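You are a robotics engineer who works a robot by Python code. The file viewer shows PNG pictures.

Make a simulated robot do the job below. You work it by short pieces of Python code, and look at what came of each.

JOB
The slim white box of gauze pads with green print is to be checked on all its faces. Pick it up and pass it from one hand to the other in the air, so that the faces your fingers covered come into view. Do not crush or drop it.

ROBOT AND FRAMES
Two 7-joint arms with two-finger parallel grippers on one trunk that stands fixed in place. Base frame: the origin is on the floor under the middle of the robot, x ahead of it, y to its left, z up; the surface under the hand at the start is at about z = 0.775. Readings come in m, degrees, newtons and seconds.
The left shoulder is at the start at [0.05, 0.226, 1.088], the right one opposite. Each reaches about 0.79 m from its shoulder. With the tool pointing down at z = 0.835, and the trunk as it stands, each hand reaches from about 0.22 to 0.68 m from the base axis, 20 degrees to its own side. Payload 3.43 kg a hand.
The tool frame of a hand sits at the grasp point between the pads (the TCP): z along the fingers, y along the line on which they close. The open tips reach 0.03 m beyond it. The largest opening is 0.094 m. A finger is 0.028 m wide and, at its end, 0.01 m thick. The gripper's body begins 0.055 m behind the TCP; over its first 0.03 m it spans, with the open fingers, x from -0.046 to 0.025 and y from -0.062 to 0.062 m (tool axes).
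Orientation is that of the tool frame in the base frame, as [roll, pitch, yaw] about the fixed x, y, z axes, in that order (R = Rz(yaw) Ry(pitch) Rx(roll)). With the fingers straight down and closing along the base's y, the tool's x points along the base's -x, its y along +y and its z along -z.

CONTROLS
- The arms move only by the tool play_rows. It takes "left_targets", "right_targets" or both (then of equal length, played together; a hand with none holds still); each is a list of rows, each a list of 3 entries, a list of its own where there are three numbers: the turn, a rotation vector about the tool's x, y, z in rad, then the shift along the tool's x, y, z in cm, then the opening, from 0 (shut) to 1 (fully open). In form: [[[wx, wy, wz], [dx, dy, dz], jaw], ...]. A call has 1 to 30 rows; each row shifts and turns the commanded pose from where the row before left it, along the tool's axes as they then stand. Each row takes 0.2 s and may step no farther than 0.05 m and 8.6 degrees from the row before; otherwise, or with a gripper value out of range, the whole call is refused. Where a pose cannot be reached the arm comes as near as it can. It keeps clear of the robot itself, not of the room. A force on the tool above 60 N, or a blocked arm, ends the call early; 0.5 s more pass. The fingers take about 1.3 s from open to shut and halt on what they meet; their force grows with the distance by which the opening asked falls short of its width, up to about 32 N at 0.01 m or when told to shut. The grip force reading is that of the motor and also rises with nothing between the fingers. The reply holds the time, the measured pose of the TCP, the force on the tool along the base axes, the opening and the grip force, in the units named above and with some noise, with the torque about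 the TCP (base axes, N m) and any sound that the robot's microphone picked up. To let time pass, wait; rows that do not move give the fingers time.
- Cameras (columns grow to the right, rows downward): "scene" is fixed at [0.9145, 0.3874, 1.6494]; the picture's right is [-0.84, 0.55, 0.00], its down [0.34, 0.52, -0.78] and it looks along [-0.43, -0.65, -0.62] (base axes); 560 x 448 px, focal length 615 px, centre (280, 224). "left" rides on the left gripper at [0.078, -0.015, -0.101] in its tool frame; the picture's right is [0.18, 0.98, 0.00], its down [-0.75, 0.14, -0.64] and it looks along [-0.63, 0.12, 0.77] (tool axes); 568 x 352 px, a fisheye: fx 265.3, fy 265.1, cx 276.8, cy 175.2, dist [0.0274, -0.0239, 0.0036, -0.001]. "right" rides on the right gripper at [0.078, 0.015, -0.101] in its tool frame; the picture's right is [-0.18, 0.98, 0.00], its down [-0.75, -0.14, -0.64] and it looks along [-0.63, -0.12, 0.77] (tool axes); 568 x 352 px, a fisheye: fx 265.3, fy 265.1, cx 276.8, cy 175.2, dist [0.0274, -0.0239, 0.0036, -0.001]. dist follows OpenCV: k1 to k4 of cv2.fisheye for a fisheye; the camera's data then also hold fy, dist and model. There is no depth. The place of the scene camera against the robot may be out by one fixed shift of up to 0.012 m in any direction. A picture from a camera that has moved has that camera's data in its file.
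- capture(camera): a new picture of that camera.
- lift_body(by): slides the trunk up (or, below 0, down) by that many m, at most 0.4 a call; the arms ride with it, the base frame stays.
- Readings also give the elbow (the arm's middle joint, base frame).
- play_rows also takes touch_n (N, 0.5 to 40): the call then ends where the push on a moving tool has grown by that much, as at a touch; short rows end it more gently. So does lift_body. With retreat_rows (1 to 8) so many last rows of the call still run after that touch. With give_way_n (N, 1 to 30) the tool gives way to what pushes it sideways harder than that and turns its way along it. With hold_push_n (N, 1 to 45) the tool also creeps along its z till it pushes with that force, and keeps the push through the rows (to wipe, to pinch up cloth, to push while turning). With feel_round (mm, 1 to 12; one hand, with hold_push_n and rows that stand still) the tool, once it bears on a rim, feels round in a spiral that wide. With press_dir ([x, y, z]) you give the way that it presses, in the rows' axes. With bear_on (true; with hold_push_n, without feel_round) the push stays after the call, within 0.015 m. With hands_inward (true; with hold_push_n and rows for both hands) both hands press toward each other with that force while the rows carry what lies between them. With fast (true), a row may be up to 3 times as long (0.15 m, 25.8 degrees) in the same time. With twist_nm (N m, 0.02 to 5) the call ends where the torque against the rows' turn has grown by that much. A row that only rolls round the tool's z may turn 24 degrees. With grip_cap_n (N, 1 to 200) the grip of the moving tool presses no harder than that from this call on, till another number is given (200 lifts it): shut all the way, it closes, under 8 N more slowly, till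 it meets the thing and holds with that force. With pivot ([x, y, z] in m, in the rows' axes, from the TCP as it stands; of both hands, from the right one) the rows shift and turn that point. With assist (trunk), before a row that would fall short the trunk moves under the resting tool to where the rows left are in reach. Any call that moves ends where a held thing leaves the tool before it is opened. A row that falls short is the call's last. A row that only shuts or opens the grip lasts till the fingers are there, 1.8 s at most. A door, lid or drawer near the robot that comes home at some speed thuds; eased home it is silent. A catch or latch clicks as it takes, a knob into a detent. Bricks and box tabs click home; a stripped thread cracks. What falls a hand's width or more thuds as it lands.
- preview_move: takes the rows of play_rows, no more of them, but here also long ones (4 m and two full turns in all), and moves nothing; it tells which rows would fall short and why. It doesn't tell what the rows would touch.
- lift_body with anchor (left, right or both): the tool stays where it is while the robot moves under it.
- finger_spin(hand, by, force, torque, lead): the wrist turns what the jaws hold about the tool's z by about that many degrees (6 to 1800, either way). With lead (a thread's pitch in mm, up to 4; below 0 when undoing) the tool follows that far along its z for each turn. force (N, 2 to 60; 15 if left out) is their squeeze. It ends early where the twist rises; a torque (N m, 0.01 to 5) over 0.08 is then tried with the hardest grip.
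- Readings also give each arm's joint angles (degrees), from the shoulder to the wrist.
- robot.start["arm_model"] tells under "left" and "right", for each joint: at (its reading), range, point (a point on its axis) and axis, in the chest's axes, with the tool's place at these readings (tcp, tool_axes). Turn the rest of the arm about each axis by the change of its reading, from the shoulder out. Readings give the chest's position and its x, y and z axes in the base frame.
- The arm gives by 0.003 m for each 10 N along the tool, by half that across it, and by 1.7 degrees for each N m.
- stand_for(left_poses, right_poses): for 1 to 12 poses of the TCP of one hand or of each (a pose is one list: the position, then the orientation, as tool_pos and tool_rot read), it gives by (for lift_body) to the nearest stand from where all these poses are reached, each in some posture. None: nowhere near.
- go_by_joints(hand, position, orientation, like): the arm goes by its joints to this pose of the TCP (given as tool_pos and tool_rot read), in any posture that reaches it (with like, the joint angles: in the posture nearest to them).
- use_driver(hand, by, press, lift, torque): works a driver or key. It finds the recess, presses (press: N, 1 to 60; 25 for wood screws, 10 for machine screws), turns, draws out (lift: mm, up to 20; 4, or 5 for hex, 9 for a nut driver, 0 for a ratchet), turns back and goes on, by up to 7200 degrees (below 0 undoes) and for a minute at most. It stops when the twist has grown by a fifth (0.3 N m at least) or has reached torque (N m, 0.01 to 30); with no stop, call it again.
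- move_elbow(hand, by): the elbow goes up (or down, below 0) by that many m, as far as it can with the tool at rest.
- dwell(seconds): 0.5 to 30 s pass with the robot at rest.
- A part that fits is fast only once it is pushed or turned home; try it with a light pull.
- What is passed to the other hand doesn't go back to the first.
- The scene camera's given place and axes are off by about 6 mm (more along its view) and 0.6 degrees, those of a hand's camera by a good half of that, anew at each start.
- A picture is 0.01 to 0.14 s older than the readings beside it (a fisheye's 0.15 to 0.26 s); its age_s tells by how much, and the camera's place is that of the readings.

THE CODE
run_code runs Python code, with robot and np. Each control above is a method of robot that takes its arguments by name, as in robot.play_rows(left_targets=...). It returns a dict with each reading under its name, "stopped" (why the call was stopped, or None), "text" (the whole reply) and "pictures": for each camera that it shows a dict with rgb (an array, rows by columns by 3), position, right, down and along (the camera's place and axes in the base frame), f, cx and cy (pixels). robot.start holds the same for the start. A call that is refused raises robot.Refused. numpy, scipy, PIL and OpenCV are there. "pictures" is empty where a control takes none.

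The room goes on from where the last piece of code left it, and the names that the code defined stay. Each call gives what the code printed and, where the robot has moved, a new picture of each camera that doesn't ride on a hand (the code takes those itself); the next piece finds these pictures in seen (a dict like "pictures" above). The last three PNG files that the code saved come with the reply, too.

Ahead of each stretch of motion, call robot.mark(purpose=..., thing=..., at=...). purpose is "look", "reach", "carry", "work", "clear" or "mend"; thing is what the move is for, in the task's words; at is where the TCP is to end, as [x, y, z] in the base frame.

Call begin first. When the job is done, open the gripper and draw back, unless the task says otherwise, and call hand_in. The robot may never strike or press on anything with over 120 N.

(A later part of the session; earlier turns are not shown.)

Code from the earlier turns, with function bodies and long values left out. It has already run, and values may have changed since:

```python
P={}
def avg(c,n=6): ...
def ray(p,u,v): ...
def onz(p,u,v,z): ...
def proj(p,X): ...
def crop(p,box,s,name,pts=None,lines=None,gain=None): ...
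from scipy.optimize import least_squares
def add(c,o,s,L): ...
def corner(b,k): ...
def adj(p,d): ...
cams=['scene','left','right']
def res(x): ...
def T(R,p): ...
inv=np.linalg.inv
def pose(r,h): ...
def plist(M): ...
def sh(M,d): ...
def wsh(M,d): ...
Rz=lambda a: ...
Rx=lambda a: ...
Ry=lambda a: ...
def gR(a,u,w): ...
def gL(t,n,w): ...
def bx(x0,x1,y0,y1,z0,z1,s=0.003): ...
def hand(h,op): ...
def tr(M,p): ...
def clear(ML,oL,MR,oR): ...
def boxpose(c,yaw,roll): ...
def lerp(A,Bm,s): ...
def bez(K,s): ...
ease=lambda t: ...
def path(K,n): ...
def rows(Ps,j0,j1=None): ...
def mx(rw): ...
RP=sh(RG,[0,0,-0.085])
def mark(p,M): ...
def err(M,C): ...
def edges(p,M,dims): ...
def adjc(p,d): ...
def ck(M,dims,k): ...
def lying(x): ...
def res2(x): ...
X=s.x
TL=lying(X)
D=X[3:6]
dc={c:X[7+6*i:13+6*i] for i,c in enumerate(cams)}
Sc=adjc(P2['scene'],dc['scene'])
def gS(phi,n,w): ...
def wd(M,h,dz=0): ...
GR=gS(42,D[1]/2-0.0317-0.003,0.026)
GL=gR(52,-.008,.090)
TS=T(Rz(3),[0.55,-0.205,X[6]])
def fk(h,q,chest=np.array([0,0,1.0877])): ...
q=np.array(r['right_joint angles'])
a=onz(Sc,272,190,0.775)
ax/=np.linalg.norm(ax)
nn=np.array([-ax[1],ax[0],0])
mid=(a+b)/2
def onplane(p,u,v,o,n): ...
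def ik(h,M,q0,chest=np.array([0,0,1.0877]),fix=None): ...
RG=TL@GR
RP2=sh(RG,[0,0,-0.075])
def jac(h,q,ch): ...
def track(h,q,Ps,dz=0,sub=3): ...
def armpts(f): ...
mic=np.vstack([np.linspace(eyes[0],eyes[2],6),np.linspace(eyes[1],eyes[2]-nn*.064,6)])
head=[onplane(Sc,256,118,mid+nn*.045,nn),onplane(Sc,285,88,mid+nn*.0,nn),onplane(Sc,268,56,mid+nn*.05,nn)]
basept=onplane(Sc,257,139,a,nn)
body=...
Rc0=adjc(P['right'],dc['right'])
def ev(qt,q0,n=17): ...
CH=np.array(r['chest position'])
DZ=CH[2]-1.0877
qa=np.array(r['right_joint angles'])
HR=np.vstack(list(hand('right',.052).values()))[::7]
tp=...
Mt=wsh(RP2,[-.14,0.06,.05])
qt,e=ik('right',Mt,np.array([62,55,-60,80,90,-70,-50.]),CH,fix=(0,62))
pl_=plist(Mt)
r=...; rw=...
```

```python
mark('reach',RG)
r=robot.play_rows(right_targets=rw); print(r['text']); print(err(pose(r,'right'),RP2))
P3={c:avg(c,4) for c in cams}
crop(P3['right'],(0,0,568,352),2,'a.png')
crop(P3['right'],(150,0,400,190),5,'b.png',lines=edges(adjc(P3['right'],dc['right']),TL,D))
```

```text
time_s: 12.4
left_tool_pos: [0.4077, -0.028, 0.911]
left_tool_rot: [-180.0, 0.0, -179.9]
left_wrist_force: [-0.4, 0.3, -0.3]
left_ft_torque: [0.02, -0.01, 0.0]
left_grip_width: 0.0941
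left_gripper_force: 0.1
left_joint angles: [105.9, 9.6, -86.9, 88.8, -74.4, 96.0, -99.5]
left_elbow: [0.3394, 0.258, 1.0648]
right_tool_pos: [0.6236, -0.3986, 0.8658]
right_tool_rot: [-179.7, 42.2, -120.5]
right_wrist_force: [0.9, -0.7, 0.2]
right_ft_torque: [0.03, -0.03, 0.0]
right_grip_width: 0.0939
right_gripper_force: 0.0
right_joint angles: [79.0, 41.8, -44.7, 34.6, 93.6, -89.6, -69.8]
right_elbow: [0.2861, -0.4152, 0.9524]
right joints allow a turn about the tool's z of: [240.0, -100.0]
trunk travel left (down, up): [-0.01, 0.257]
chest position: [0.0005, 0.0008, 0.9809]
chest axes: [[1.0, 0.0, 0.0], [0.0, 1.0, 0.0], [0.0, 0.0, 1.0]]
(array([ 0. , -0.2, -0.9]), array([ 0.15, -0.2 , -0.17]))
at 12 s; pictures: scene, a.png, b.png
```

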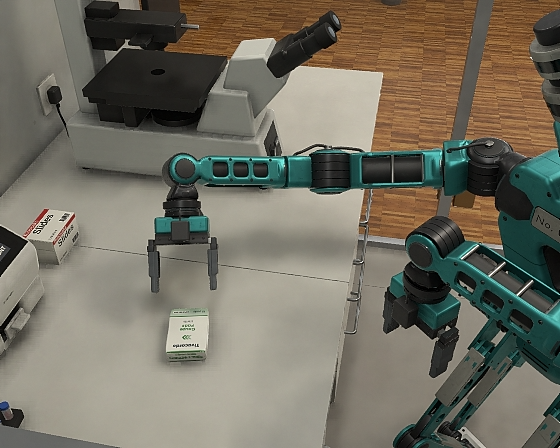

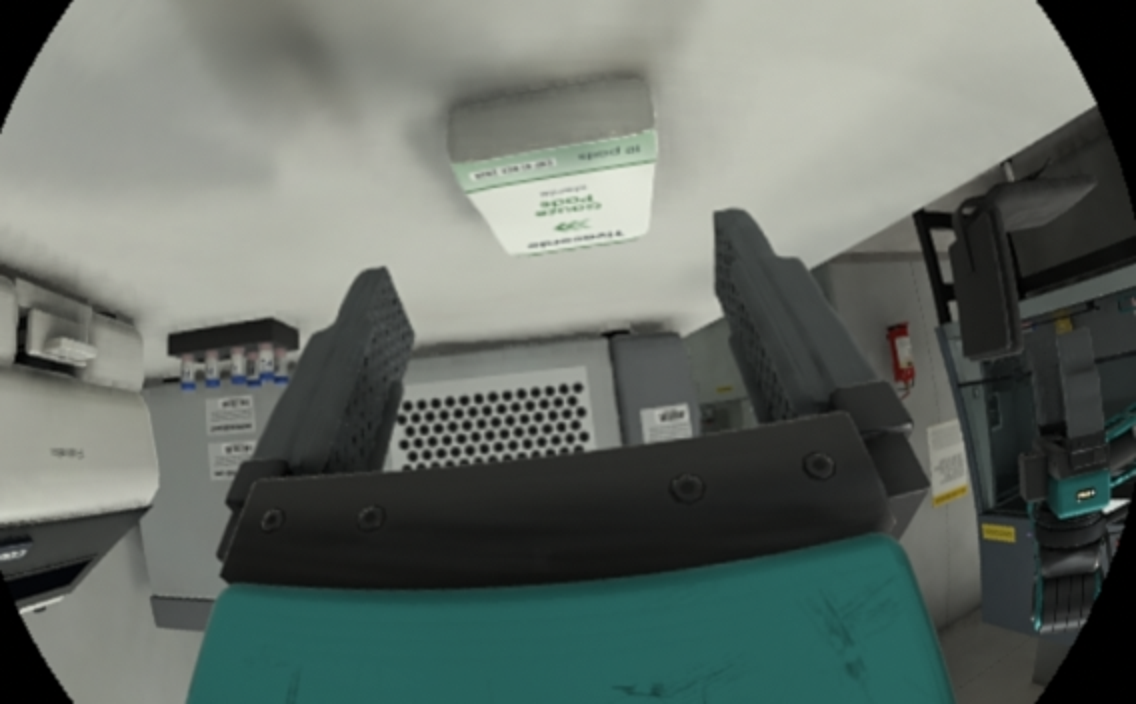

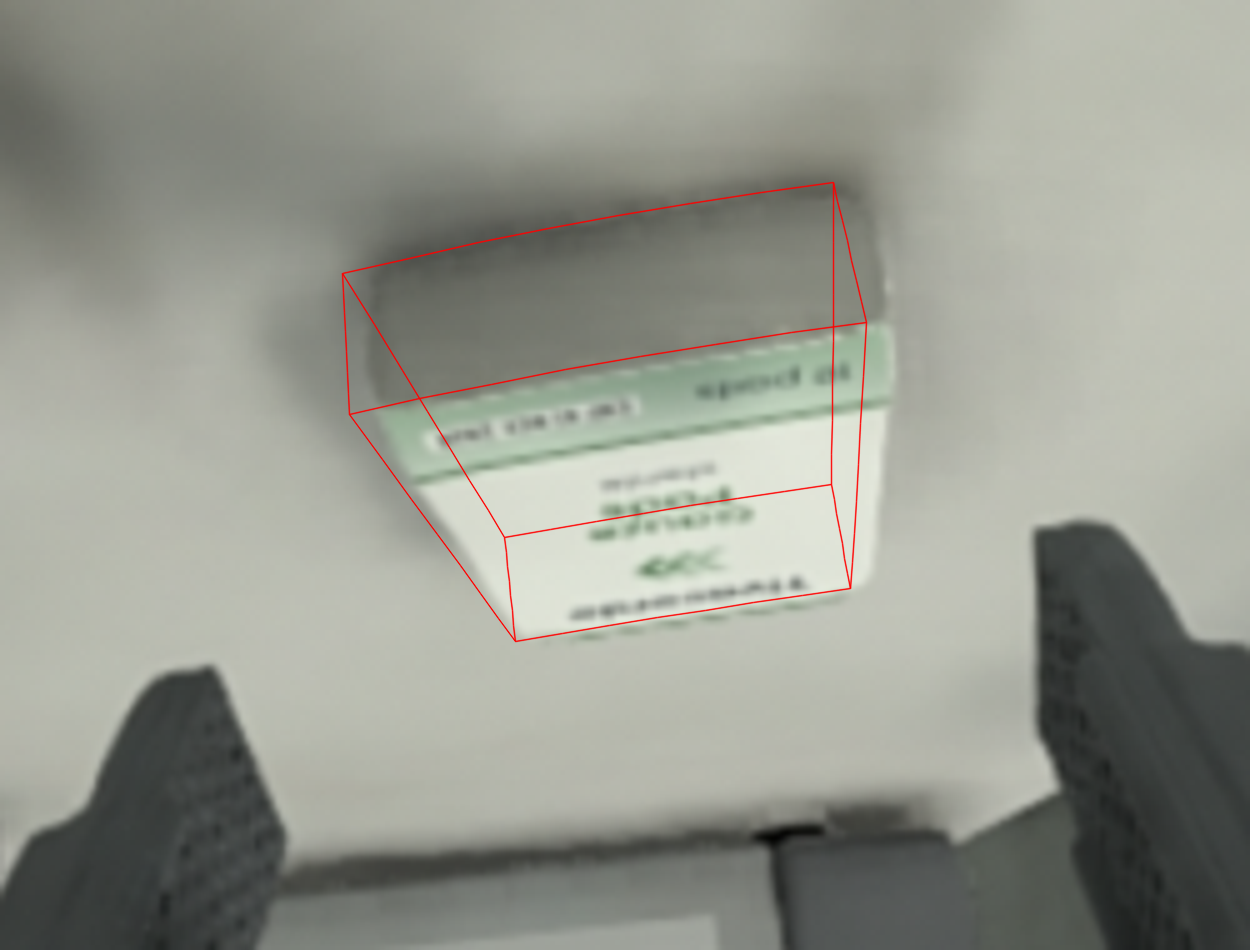

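```python
obs=[]
add('right',(150,0),5,[((1,-1,0),(372,412)),((-1,-1,0),(892,320)),((1,-1,1),(530,645)),((-1,-1,1),(870,592)),((1,1,0),(366,268)),((-1,1,0),(862,180))])
obs3=list(obs)
tips=[((-1),(150+215/5,666/5)),((1),(150+1033/5,528/5))]
Mnow=pose(r,'right')
for xx in(0.014,0.010,0.007):
    print(xx,[ (proj(P3['right'],tr(Mnow,np.array([[xx,sg_*0.047,0.03]])))[0]-q_).round(1) for sg_,q_ in tips])
def res3(x):
    d=x[19:25]; C=adjc(P3['right'],d)
    r_=[(proj(C,ck(lying(x),x[3:6],k))[0]-q_)/0.8 for c,k,q_ in obs3]
    r_+=[(proj(C,tr(Mnow,np.array([[x[28],s_*(0.047+x[30]),x[29]]])))[0]-q_)/0.8 for s_,q_ in tips]
    return np.r_[res2(x),np.concatenate(r_),(x[28]-.012)/.004,(x[29]-.03)/.001,x[30]/0.0005]
s=least_squares(res3,np.r_[X,.012,.03,0]); X3=s.x
print(X3[:7].round(4),X3[25:27].round(4),np.degrees(X3[27]),s.cost,X3[7:25].round(4),X3[28:].round(4)); sd=np.sqrt(np.diag(np.linalg.inv(s.jac.T@s.jac))); print(sd[:7].round(4),sd[25:].round(4))
print(err(lying(X3),TL))
```

```text
0.014 [array([-0.2, -4.9]), array([ 0.9, -5.1])]
0.01 [array([2.1, 0.9]), array([1.1, 1.4])]
0.007 [array([3.9, 5.1]), array([1.3, 6.2])]
[ 0.6196 -0.4475 -0.1668  0.0688  0.0234  0.1025  0.7746] [ 0.6579 -0.3331] -30.80573682452252 30.399357839784024 [-0.0088  0.0046  0.0081 -0.0069 -0.0025  0.008  -0.0002 -0.0017 -0.0011
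  0.0033 -0.0013  0.0013  0.     -0.0009 -0.0032  0.008  -0.001  -0.0025] [0.0144 0.0293 0.0003]
[0.0008 0.001  0.0125 0.0005 0.0004 0.0006 0.0017] [0.0005 0.0007 0.0042 0.0015 0.0009 0.0004]
(array([-3.9,  0.1, -2.2]), array([ 0.  ,  0.08, -0.  ]))
at 12 s; pictures: none, as the robot has not moved
```

```python
X=X3[:28]; TL=lying(X); D=X[3:6]; dc={c:X[7+6*i:13+6*i] for i,c in enumerate(cams)}
RG=TL@GR
mark('reach',RG)
rw=rows(path([RP2,sh(RG,[0,0,-0.04]),RG],6),1); print(mx(rw))
r=robot.play_rows(right_targets=rw); 
def rep(r,h): print({k:r[k] for k in r if k.startswith(h) or k in('stopped','time_s')}, [l for l in r['text'].split('\n') if 'sound' in l or 'heard' in l or 'short' in l])
rep(r,'right'); print(err(pose(r,'right'),RG))
p=avg('right',3); crop(p,(0,0,568,352),2,'a.png',lines=edges(adjc(p,dc['right']),TL,D))
p=avg('scene',3); crop(p,(120,230,260,380),6,'b.png')
```

```text
(np.float64(0.03), np.float64(1.88))
{'stopped': None, 'time_s': 13.8, 'right_tool_pos': [0.6453, -0.3547, 0.8084], 'right_tool_rot': [-179.9, 42.2, -120.3], 'right_wrist_force': [0.8, 0.0, -0.1], 'right_ft_torque': [-0.03, 0.01, -0.02], 'right_grip_width': 0.0939, 'right_gripper_force': 0.1, 'right_joint angles': [73.0, 37.2, -44.2, 35.5, 92.5, -82.3, -69.3], 'right_elbow': [0.2931, -0.3959, 0.9201], "right joints allow a turn about the tool's z of": [240.0, -100.0]} []
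(array([ 0.4, -0.2,  0.8]), array([-0.24, -0.2 , -0.38]))
at 14 s; pictures: scene, a.png, b.png
```

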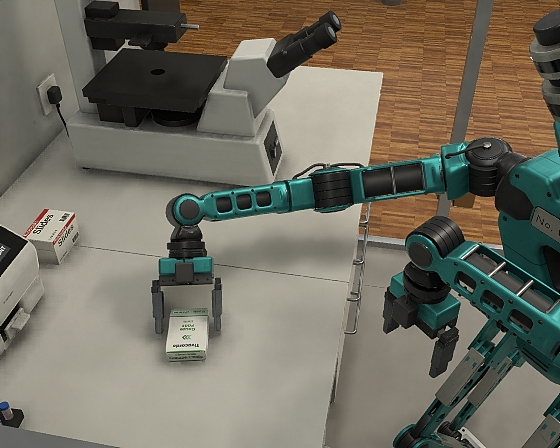

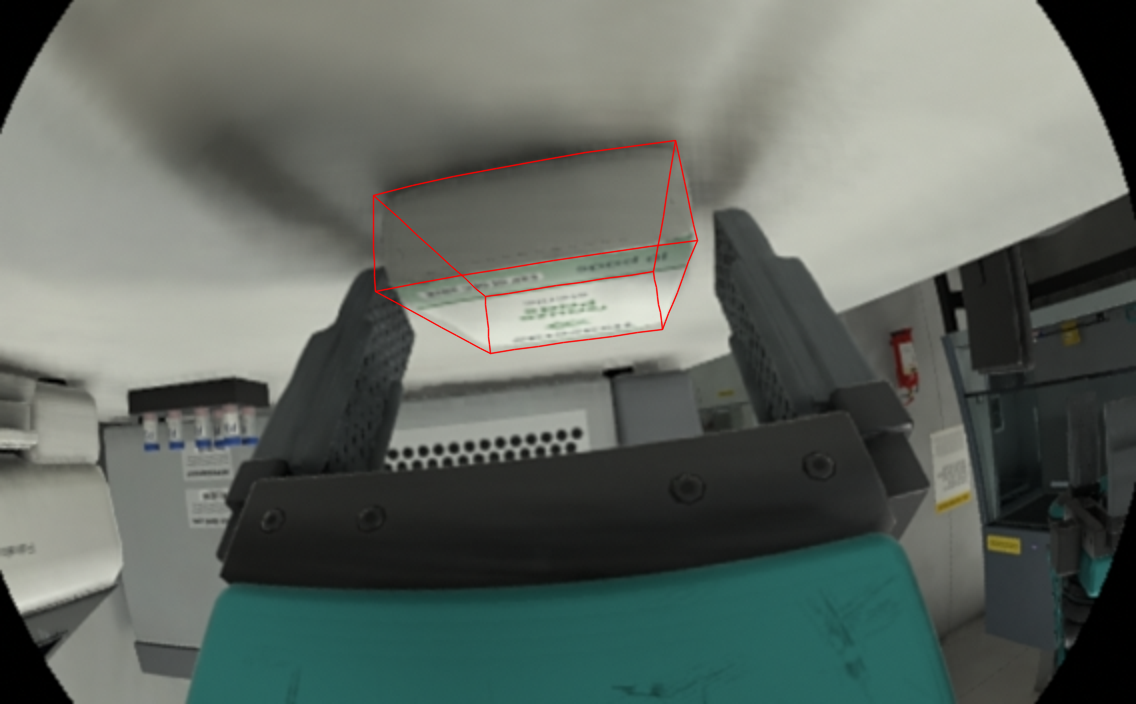

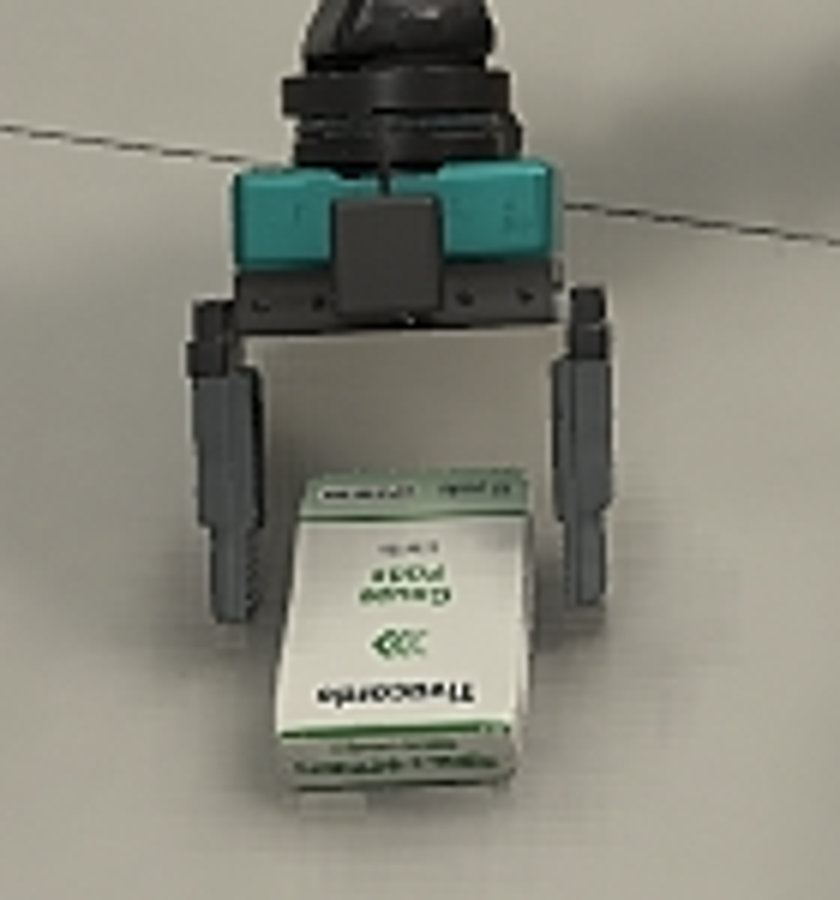

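```python
Z=[[0,0,0],[0,0,0]]
r=robot.play_rows(right_targets=[Z+[0.0]],grip_cap_n=7); rep(r,'right')
p=avg('right',3); crop(p,(150,40,400,210),5,'a.png',lines=edges(adjc(p,dc['right']),TL,D)); Pg=p; rg=r
qR=np.array(r['right_joint angles']); qL=np.array(r['left_joint angles']); CH=np.array(r['chest position']); DZ=CH[2]-1.0877
L1=pose(r,'left')
def show(h,Q):
    for x in Q: print(h,x.round(0),fk(h,x,CH)[1][3].round(3))
for c,yaw,roll in(([0.53,-0.215,0.93],-32,-45),([0.54,-0.22,0.93],-40,-40)):
    TH=boxpose(c,yaw,roll); RH=TH@GR; LH=TH@GL; LP=sh(LH,[0,0,-0.085]); LS=TS@GL
    print(c,yaw,roll,np.round(plist(RH),3),np.round(plist(LH),3),LH[:3,2].round(2))
    show('right',track('right',qR,path([RG,wsh(RG,[-.015,0,0.1]),RH],8),DZ)[::2])
    Ql=track('left',qL,path([L1,LP],6)+[LH]+path([LH,wsh(LS,[0,0,.07]),LS],6)[1:]+[sh(LS,[0,0,-.1])],DZ); show('left',Ql[[3,6,7,10,13,14]])
```

```text
{'stopped': None, 'time_s': 15.6, 'right_tool_pos': [0.6455, -0.3547, 0.8083], 'right_tool_rot': [-179.8, 42.2, -120.5], 'right_wrist_force': [0.2, 0.4, 0.5], 'right_mean force': [0.07, -0.07, 0.03], 'right_ft_torque': [0.0, -0.02, -0.02], 'right_grip_width': 0.0753, 'right_gripper_force': 5.5, 'right_joint angles': [72.8, 37.3, -44.1, 35.8, 92.4, -82.1, -69.1], 'right_elbow': [0.2927, -0.4002, 0.9219], "right joints allow a turn about the tool's z of": [240.0, -100.0]} []
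[0.53, -0.215, 0.93] -32 -45 [   0.512   -0.244    0.928  180.      87.    -122.   ] [   0.538   -0.188    0.957 -128.238   25.807  176.919] [ 0.23 -0.8  -0.56]
right [ 73.  37. -44.  36.  92. -82. -69.] [ 0.294 -0.398  0.921]
right [ 73.  40. -43.  41.  93. -84. -65.] [ 0.287 -0.408  0.926]
right [ 65.  48. -36.  64. 102. -80. -53.] [ 0.248 -0.444  0.906]
right [ 41.  57. -21.  91. 117. -58. -50.] [ 0.178 -0.475  0.863]
right [ 26.  56. -12. 102. 124. -47. -54.] [ 0.145 -0.474  0.833]
left [ 102.   14.  -78.   87.  -82.   77. -112.] [0.343 0.28  1.046]
left [  93.   13.  -69.   80.  -84.   56. -130.] [0.35  0.277 1.003]
left [  90.    1.  -73.   66.  -87.   50. -134.] [0.355 0.212 0.986]
left [ 105.  -19.  -93.   53. -104.   70. -106.] [0.322 0.111 1.054]
left [ 101.  -31. -102.   39. -108.   76. -103.] [0.298 0.055 1.024]
left [ 113.  -27.  -94.   53. -103.   86.  -96.] [0.293 0.072 1.08 ]
[0.54, -0.22, 0.93] -40 -40 [ 0.518 -0.246  0.925 -0.    88.    50.   ] [   0.55    -0.196    0.959 -133.202   28.14   166.666] [ 0.15 -0.78 -0.6 ]
right [ 73.  37. -44.  36.  92. -82. -69.] [ 0.294 -0.398  0.921]
right [ 73.  40. -43.  41.  93. -84. -65.] [ 0.287 -0.408  0.925]
right [ 63.  49. -35.  66. 102. -77. -52.] [ 0.242 -0.448  0.902]
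right [ 36.  58. -19.  95. 116. -49. -48.] [ 0.164 -0.478  0.857]
right [ 20.  55.  -9. 107. 121. -35. -54.] [ 0.131 -0.47   0.82 ]
left [ 102.   11.  -78.   81.  -80.   79. -119.] [0.345 0.267 1.048]
left [  94.    6.  -67.   66.  -78.   63. -147.] [0.353 0.242 1.012]
left [  91.   -5.  -70.   53.  -80.   58. -152.] [0.351 0.18  0.994]
left [ 106.  -20.  -93.   50. -102.   70. -110.] [0.32  0.106 1.055]
left [ 101.  -31. -102.   39. -107.   75. -103.] [0.298 0.054 1.026]
left [ 113.  -27.  -95.   53. -102.   86.  -96.] [0.292 0.072 1.082]
at 16 s; pictures: scene, a.png
```

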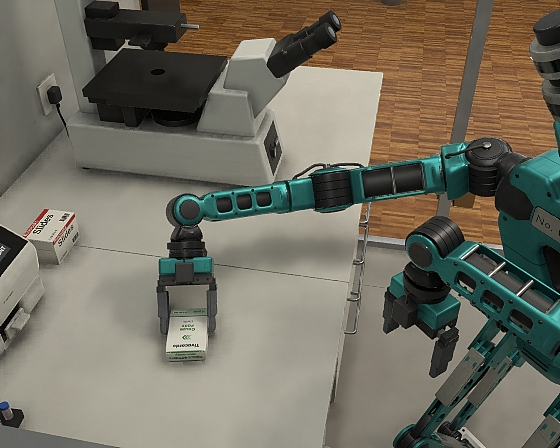

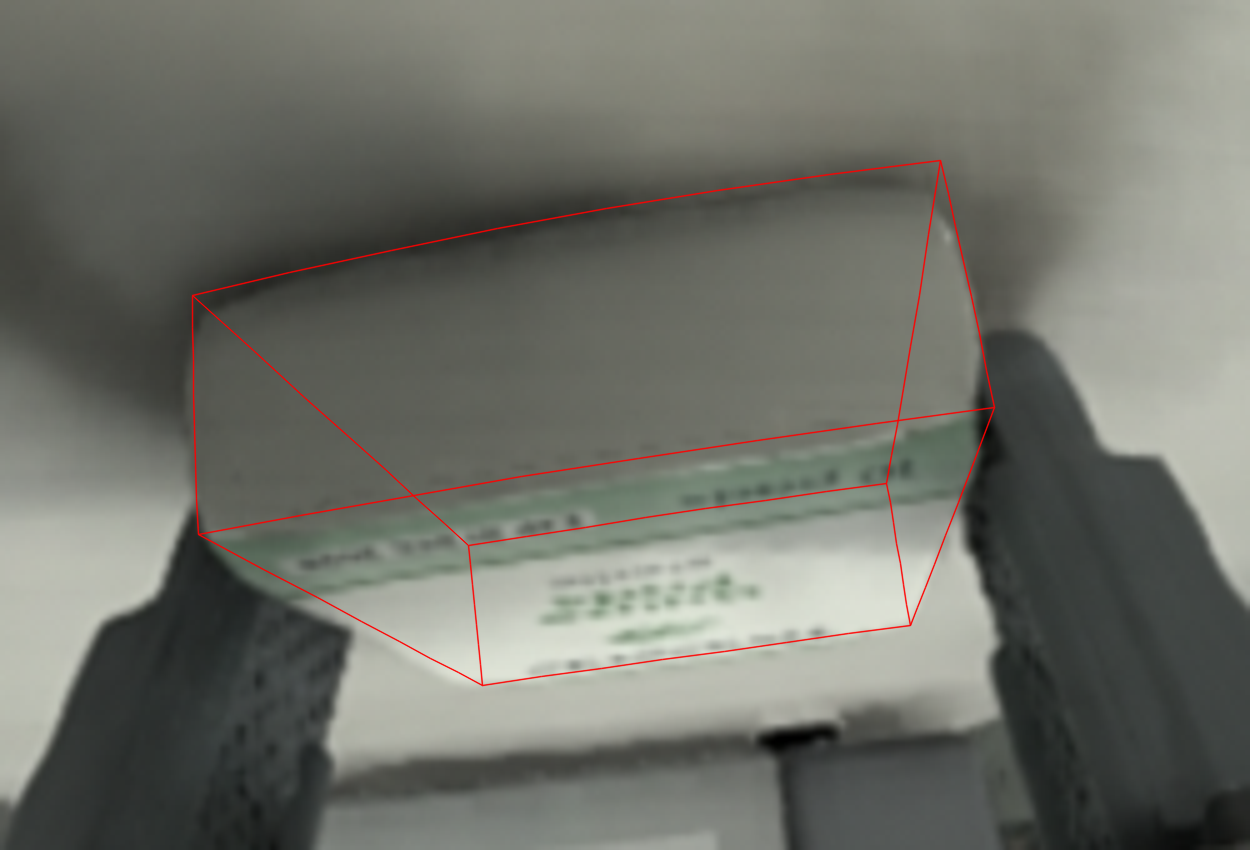

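```python
r=robot.dwell(seconds=0.5); rep(r,'right')
p=avg('right',4); crop(p,(150,40,400,210),5,'a.png',gain=1); Pg=p; rg=r
ps=avg('scene',4); crop(ps,(140,270,235,375),9,'b.png')
DZ=0.0; CH=np.array([0,0,1.0877]); L2=wsh(L1,[0,0,0.105]); R2=wsh(RG,[0,0,0.105])
for c,yaw,roll,ps_,ys in(([0.55,-0.21,0.98],-32,-45,[0.58,-0.15],-10),([0.55,-0.21,0.99],-30,-42,[0.585,-0.14],0),([0.55,-0.21,0.98],-32,-45,[0.575,-0.17],-20)):
    TH=boxpose(c,yaw,roll); RH=TH@GR; LH=TH@GL; LP=sh(LH,[0,0,-0.085]); TS=T(Rz(ys),ps_+[X[6]]); LS=TS@GL
    print(c,yaw,roll,ps_,ys,wd(LS,'left'),'edge',(ps_[0]-ps_[1]-0.605)/1.414)
    show('right',track('right',qR,path([R2,RH],6)+[sh(RH,[0,0,-0.11])],DZ)[[3,6,7]])
    Ql=track('left',qL,path([L2,LP],6)+[LH]+path([LH,wsh(LS,[0,0,.07]),LS],6)[1:]+[sh(LS,[0,0,-.1])],DZ); show('left',Ql[[3,6,7,10,13,14]])
```

```text
{'stopped': None, 'time_s': 16.1, 'right_tool_pos': [0.6454, -0.3548, 0.8083], 'right_tool_rot': [-179.8, 42.2, -120.5], 'right_wrist_force': [1.0, -0.6, 0.3], 'right_mean force': [-0.05, -0.27, 0.26], 'right_ft_torque': [-0.02, 0.02, 0.02], 'right_grip_width': 0.0753, 'right_gripper_force': 4.7, 'right_joint angles': [72.8, 37.3, -44.1, 35.8, 92.4, -82.1, -69.1], 'right_elbow': [0.2927, -0.4002, 0.9219]} []
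[0.55, -0.21, 0.98] -32 -45 [0.58, -0.15] -10 0.544 edge 0.0884016973125884
right [ 48.  50. -29.  74. 110. -66. -59.] [ 0.211 -0.452  0.964]
right [ 25.  49. -14.  96. 123. -48. -64.] [ 0.151 -0.453  0.913]
right [  5.  58.   6.  96. 136. -58. -72.] [ 0.085 -0.486  0.933]
left [  99.   15.  -80.   87.  -84.   74. -113.] [0.345 0.283 1.138]
left [  87.   14.  -72.   78.  -85.   52. -135.] [0.35  0.28  1.079]
left [  84.    1.  -74.   63.  -87.   47. -141.] [0.353 0.21  1.061]
left [  94.   -7.  -96.   64. -112.   58. -112.] [0.349 0.17  1.105]
left [  89.  -14. -106.   57. -120.   61. -106.] [0.34  0.135 1.079]
left [ 100.   -7. -100.   79. -116.   73.  -97.] [0.345 0.169 1.135]
[0.55, -0.21, 0.99] -30 -42 [0.585, -0.14] 0 0.554 edge 0.08486562942008487
right [ 48.  49. -28.  72. 111. -67. -60.] [ 0.214 -0.45   0.963]
right [ 25.  47. -13.  93. 126. -51. -66.] [ 0.157 -0.446  0.907]
right [  9.  56.   5.  92. 138. -62. -74.] [ 0.096 -0.478  0.924]
left [ 101.   14.  -81.   87.  -84.   75. -112.] [0.344 0.278 1.146]
left [  91.   13.  -73.   80.  -88.   53. -130.] [0.35  0.277 1.096]
left [  87.    1.  -76.   64.  -90.   48. -135.] [0.354 0.209 1.076]
left [  95.   -9.  -97.   62. -113.   63. -105.] [0.346 0.159 1.111]
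left [  89.  -17. -107.   52. -119.   66.  -99.] [0.335 0.119 1.079]
left [ 100.  -12. -101.   73. -115.   78.  -90.] [0.34  0.146 1.135]
[0.55, -0.21, 0.98] -32 -45 [0.575, -0.17] -20 0.544 edge 0.09900990099009903
right [ 48.  50. -29.  74. 110. -66. -59.] [ 0.211 -0.452  0.964]
right [ 25.  49. -14.  96. 123. -48. -64.] [ 0.151 -0.453  0.913]
right [  5.  58.   6.  96. 136. -58. -72.] [ 0.085 -0.486  0.933]
left [  99.   15.  -80.   87.  -84.   74. -113.] [0.345 0.283 1.138]
left [  87.   14.  -72.   78.  -85.   52. -135.] [0.35  0.28  1.079]
left [  84.    1.  -74.   63.  -87.   47. -141.] [0.353 0.21  1.061]
left [  92.   -7.  -95.   63. -109.   55. -121.] [0.349 0.168 1.099]
left [  88.  -13. -104.   57. -118.   56. -116.] [0.341 0.136 1.075]
left [  99.   -5.  -99.   81. -116.   67. -106.] [0.348 0.181 1.132]
at 16 s; pictures: scene, a.png, b.png
```

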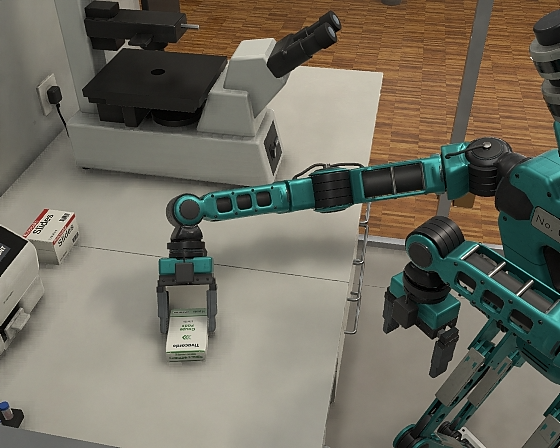

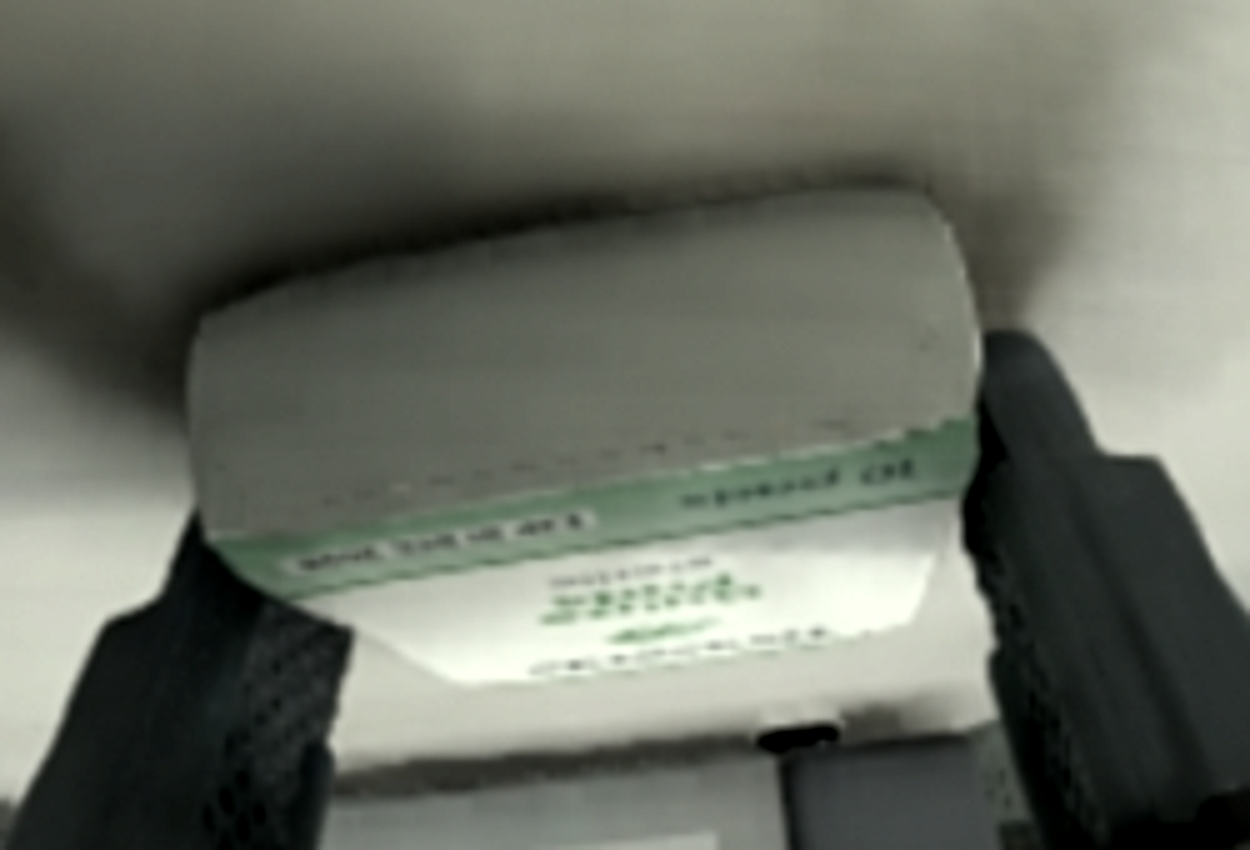

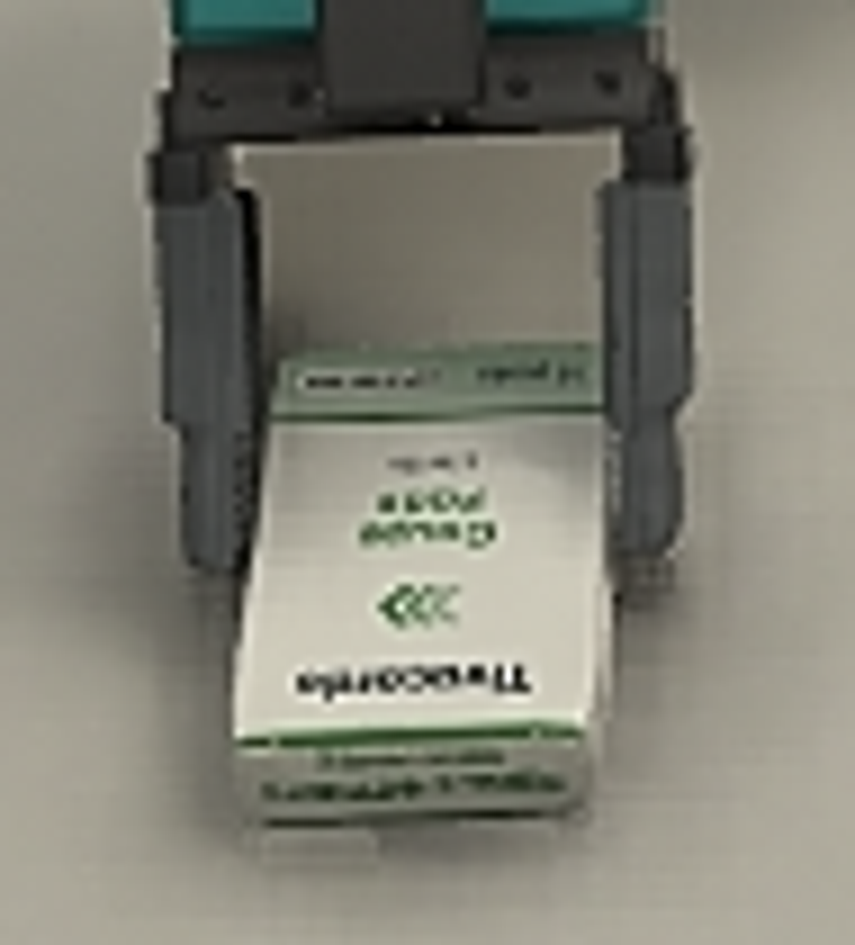

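```python
mark('carry',R2)
r=robot.lift_body(by=0.105); print(r['text'])
p=avg('right',4); crop(p,(150,40,400,210),5,'a.png',gain=1)
print(err(pose(r,'right'),R2),err(pose(r,'left'),L2))
```

```text
time_s: 17.9
left_tool_pos: [0.4099, -0.0288, 1.0163]
left_tool_rot: [-180.0, 0.0, -179.9]
left_wrist_force: [0.3, -0.2, 0.0]
left_ft_torque: [-0.01, 0.01, 0.01]
left_grip_width: 0.0941
left_gripper_force: 0.0
left_joint angles: [105.9, 9.6, -87.1, 88.7, -74.3, 95.8, -99.6]
left_elbow: [0.3398, 0.2592, 1.1698]
right_tool_pos: [0.645, -0.3542, 0.9137]
right_tool_rot: [-179.8, 42.2, -120.5]
right_wrist_force: [-0.1, 1.0, -0.2]
right_ft_torque: [-0.03, 0.05, -0.02]
right_grip_width: 0.0753
right_gripper_force: 5.5
right_joint angles: [73.6, 37.6, -46.9, 35.3, 94.8, -81.4, -69.4]
right_elbow: [0.2922, -0.4009, 1.0282]
trunk travel left (down, up): [-0.115, 0.152]
chest position: [-0.0003, -0.0002, 1.0878]
chest axes: [[1.0, 0.0, 0.0], [0.0, 1.0, 0.0], [0.0, 0.0, 1.0]]
(array([0. , 0.3, 0.8]), array([-0.  , -0.2 , -0.23])) (array([-2.2, -0.8, -0.3]), array([ 0., -0.,  0.]))
at 18 s; pictures: scene, a.png
```

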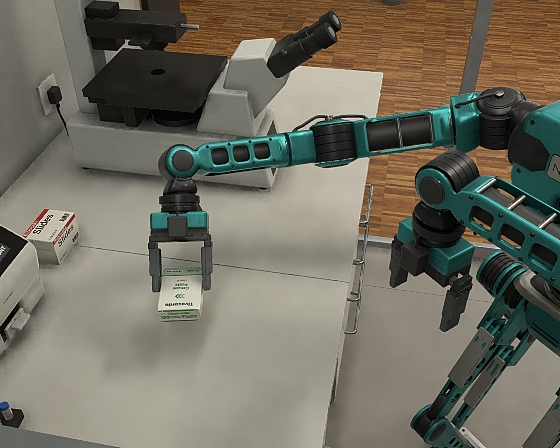

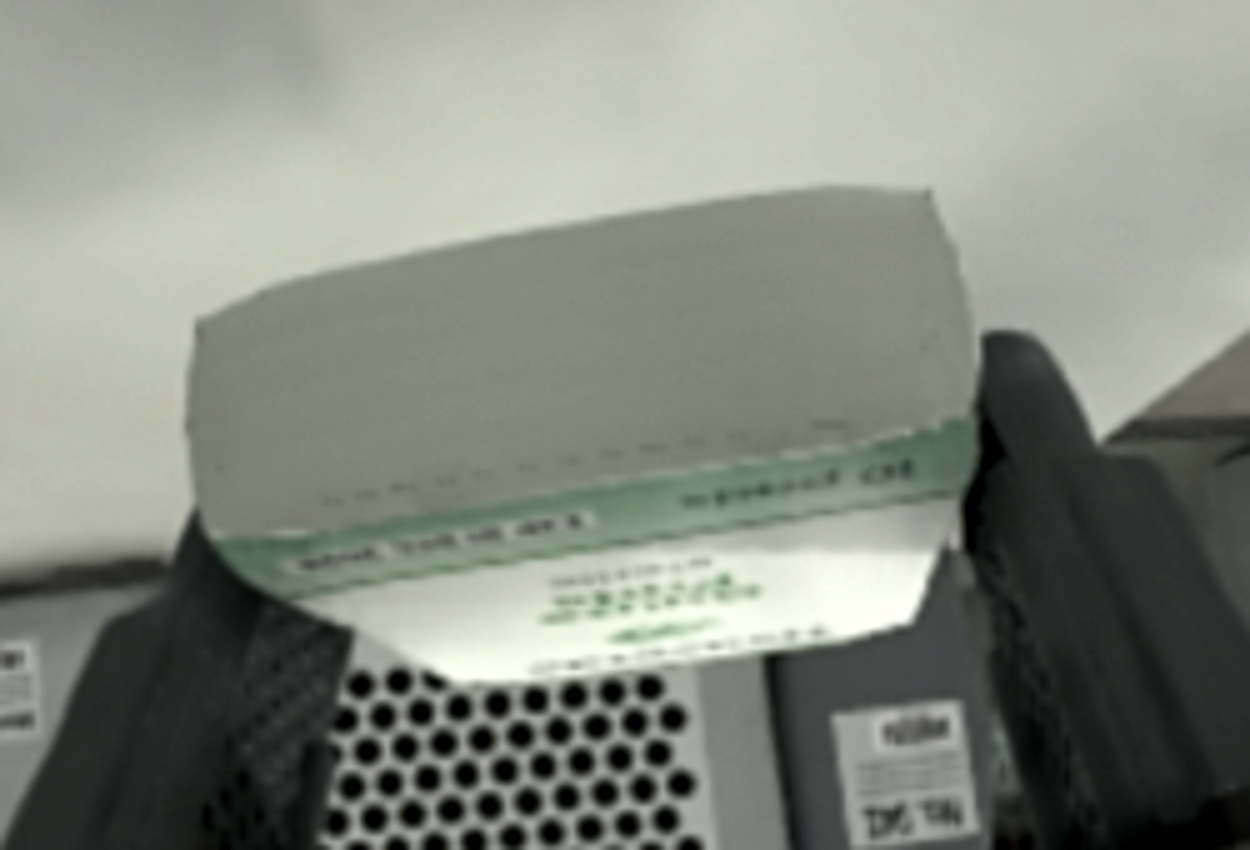

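```python
TH=boxpose([0.555,-0.21,0.98],-30,-46); RH=TH@GR; GL=gR(54,-.009,.089); LH=TH@GL; LP=sh(LH,[0,0,-0.085])
L2=pose(r,'left')
n=12; pR=path([R2,RH],n); pL=path([L2,sh(LH,[0,0,-0.14]),LP],n)
rwR=rows(pR,0.0); rwL=rows(pL,1,0.62); print(mx(rwR),mx(rwL))
print([clear(a_,.094,b_,.075) for a_,b_ in zip(pL[::4],pR[::4])],clear(GL,.06,GR,.075))
pv=robot.preview_move(right_targets=rwR+[Z+[0.0]]*2,left_targets=rwL+rows(path([LP,LH],2),.62)); print(pv['text'])
if pv['text'].startswith('every'):
    mark('carry',RH)
    r=robot.play_rows(right_targets=rwR,left_targets=rwL); rep(r,'right'); rep(r,'left')
    print(err(pose(r,'right'),RH),err(pose(r,'left'),LP))
    P4={c:avg(c,4) for c in cams}
    GRm=inv(TL)@pose(rg,'right'); THm=pose(r,'right')@inv(GRm)
    crop(P4['left'],(0,0,568,352),2,'a.png')
    crop(P4['left'],(170,0,400,190),5,'b.png',lines=edges(adjc(P4['left'],dc['left']),THm,D))
    crop(P4['right'],(0,0,568,352),2,'c.png',lines=edges(adjc(P4['right'],dc['right']),THm,D))
```

```text
(np.float64(5.69), np.float64(2.2)) (np.float64(9.56), np.float64(2.5))
[{}, {}, {}, {}] {'Lfing-Rfing': 0.031}
every row is in reach
Traceback (most recent call last):
  File "code24", line 10, in <module>
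    r=robot.play_rows(right_targets=rwR,left_targets=rwL); rep(r,'right'); rep(r,'left')
Refused: row 4 steps farther than a row can; nothing moved
at 18 s; pictures: scene
```

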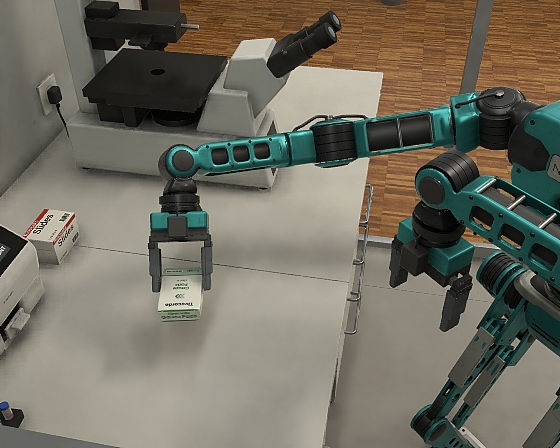

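```python
n=14; pR=path([R2,RH],n); pL=path([L2,sh(LH,[0,0,-0.14]),LP],n)
rwR=rows(pR,0.0); rwL=rows(pL,1,0.62); print(mx(rwR),mx(rwL))
mark('carry',RH)
r=robot.play_rows(right_targets=rwR,left_targets=rwL); rep(r,'right'); rep(r,'left')
print(err(pose(r,'right'),RH),err(pose(r,'left'),LP))
P4={c:avg(c,4) for c in cams}
GRm=inv(TL)@pose(rg,'right'); THm=pose(r,'right')@inv(GRm)
crop(P4['left'],(0,0,568,352),2,'a.png')
crop(P4['left'],(170,0,400,190),5,'b.png',lines=edges(adjc(P4['left'],dc['left']),THm,D))
crop(P4['right'],(0,0,568,352),2,'c.png',lines=edges(adjc(P4['right'],dc['right']),THm,D))
```

```text
(np.float64(4.9), np.float64(1.89)) (np.float64(8.33), np.float64(2.14))
{'stopped': None, 'time_s': 21.2, 'right_tool_pos': [0.5374, -0.2397, 0.9799], 'right_tool_rot': [-177.2, 86.0, -117.5], 'right_wrist_force': [0.0, -0.4, -1.1], 'right_ft_torque': [-0.01, 0.03, -0.02], 'right_grip_width': 0.0753, 'right_gripper_force': 5.1, 'right_joint angles': [28.2, 50.4, -17.6, 93.0, 125.5, -49.6, -65.3], 'right_elbow': [0.1601, -0.4574, 0.9239], "right joints allow a turn about the tool's z of": [260.0, -110.0]} []
{'stopped': None, 'time_s': 21.2, 'left_tool_pos': [0.5407, -0.1138, 1.054], 'left_tool_rot': [-128.1, 24.3, 177.6], 'left_wrist_force': [0.1, 0.7, 1.2], 'left_ft_torque': [-0.01, 0.02, 0.0], 'left_grip_width': 0.058, 'left_gripper_force': 0.0, 'left_joint angles': [86.7, 13.6, -71.2, 77.6, -84.7, 52.4, -134.6], 'left_elbow': [0.3519, 0.2792, 1.0771], "left joints allow a turn about the tool's z of": [30.0, -360.0]} []
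(array([-1.2,  0.4, -0.2]), array([ 0.31, -0.  , -0.17])) (array([ 1.2, -0.3, -1. ]), array([-0.1 , -0.13,  0.15]))
at 21 s; pictures: scene, a.png, b.png, c.png
```

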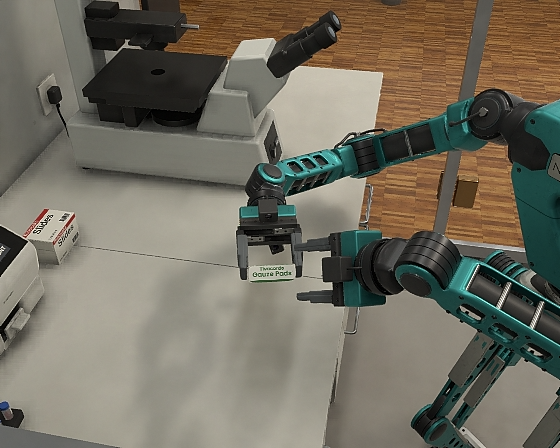

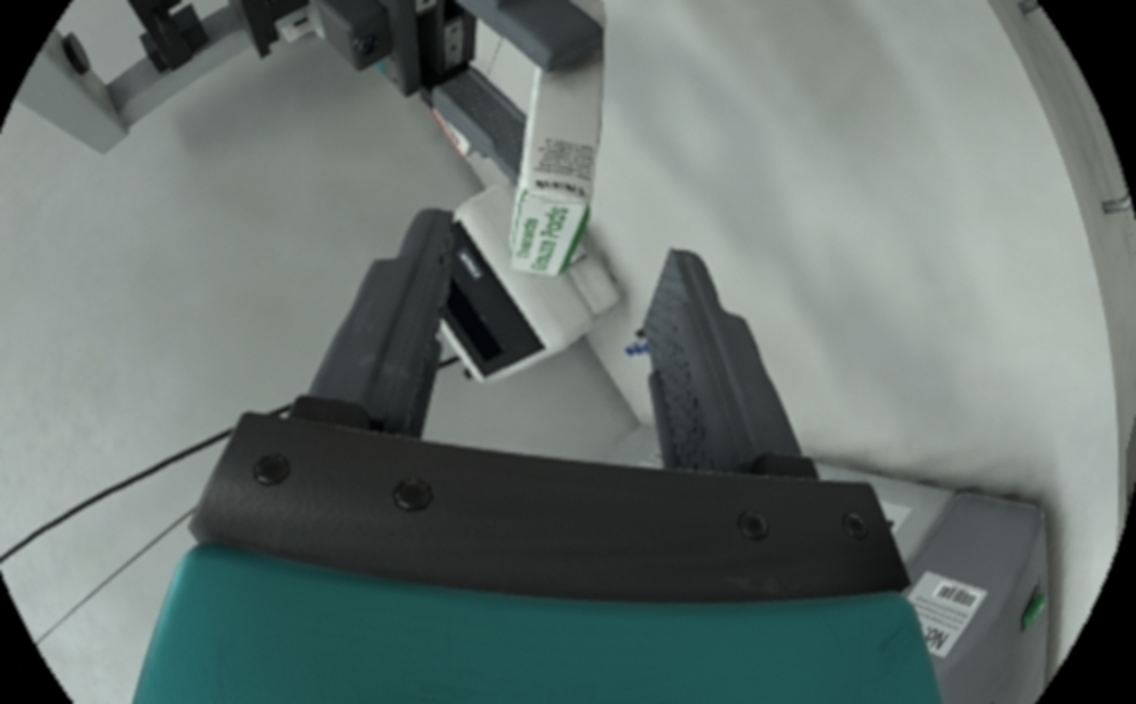

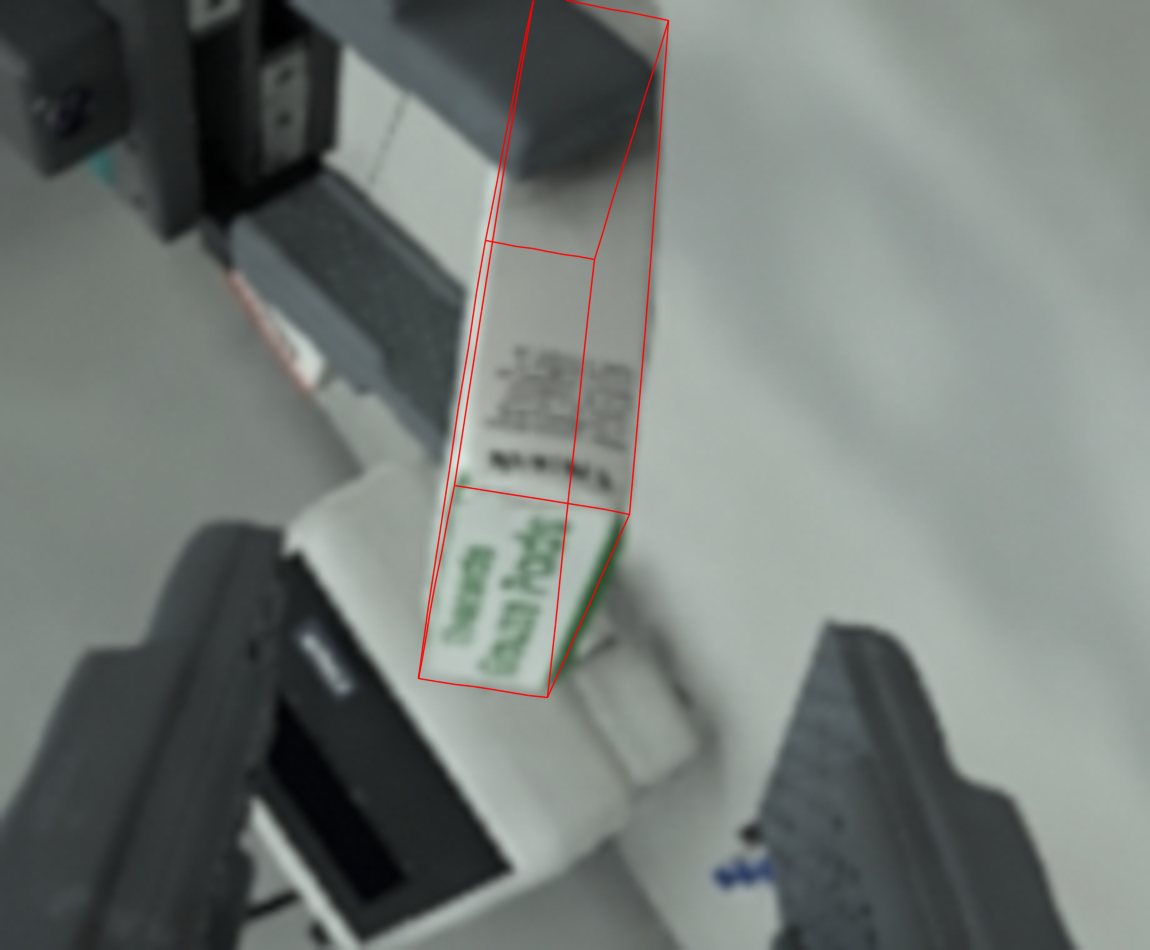

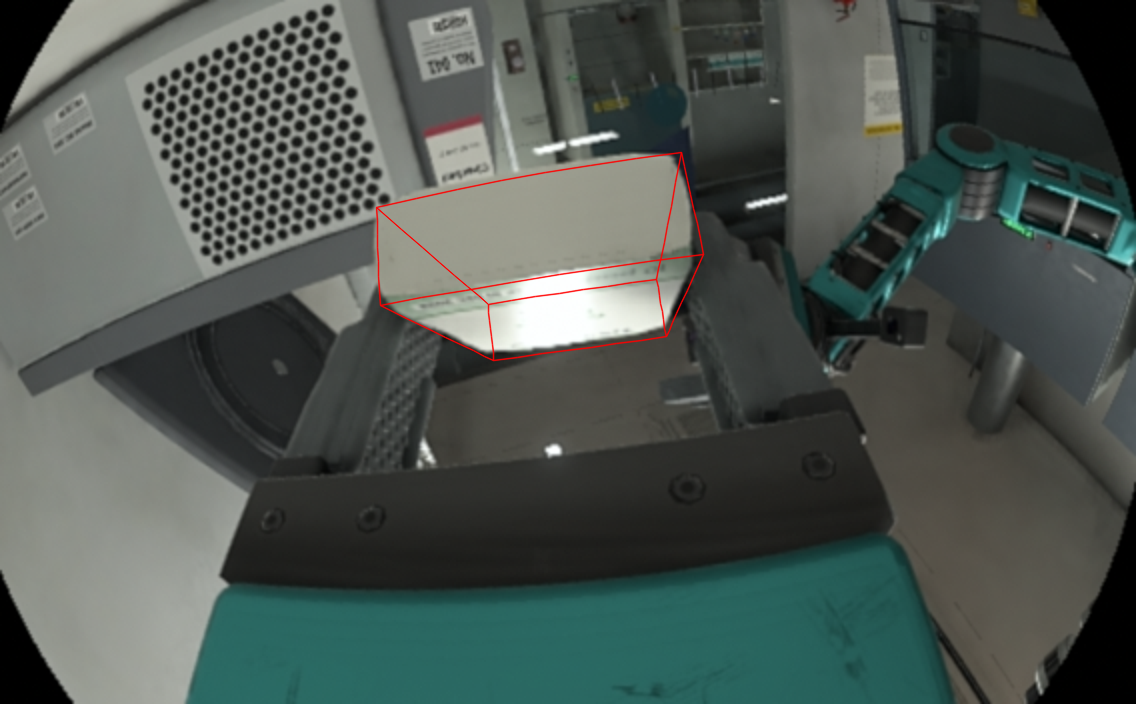

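```python
Cl=adjc(P4['left'],dc['left']); Ml=pose(r,'left')
print([(proj(Cl,tr(Ml,np.array([[.0135,s_*0.029,0.03]])))[0]-q_).round(1) for s_,q_ in((-1,(170+283/5,530/5)),(1,(170+828/5,620/5)))])
LH=THm@T(np.eye(3),[0,-0.0003,0])@GL; print(err(LH,TH@GL))
mark('reach',LH)
r=robot.play_rows(left_targets=rows(path([LP,sh(LH,[0,0,-0.04]),LH],7),0.62,0.52)); rep(r,'left'); rep(r,'right')
print(err(pose(r,'left'),LH))
P5={c:avg(c,3) for c in cams}; THm=pose(r,'right')@inv(GRm)
crop(P5['left'],(0,0,568,352),2,'a.png',lines=edges(adjc(P5['left'],dc['left']),THm,D))
crop(P5['scene'],(210,180,370,330),6,'b.png')
```

```text
[array([3.6, 3.9]), array([-4.4,  2.6])]
(array([ 0. , -2. , -0.7]), array([0.27, 0.25, 0.04]))
{'stopped': None, 'time_s': 22.8, 'left_tool_pos': [0.558, -0.1814, 1.0076], 'left_tool_rot': [-128.0, 23.9, 176.9], 'left_wrist_force': [0.5, 0.2, 0.1], 'left_ft_torque': [-0.01, 0.01, 0.03], 'left_grip_width': 0.0487, 'left_gripper_force': 0.0, 'left_joint angles': [83.5, 0.1, -73.0, 61.2, -85.4, 48.4, -141.6], 'left_elbow': [0.3523, 0.2081, 1.0569], "left joints allow a turn about the tool's z of": [30.0, -320.0]} []
{'stopped': None, 'time_s': 22.8, 'right_tool_pos': [0.5375, -0.24, 0.9801], 'right_tool_rot': [-177.4, 85.8, -117.5], 'right_wrist_force': [0.1, -0.5, -0.6], 'right_ft_torque': [-0.03, 0.02, -0.01], 'right_grip_width': 0.0753, 'right_gripper_force': 5.2, 'right_joint angles': [28.3, 50.5, -17.6, 93.0, 125.4, -49.6, -65.2], 'right_elbow': [0.1597, -0.4563, 0.9244]} []
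(array([ 1.7,  0.3, -1.5]), array([0.01, 0.37, 0.19]))
at 23 s; pictures: scene, a.png, b.png
```

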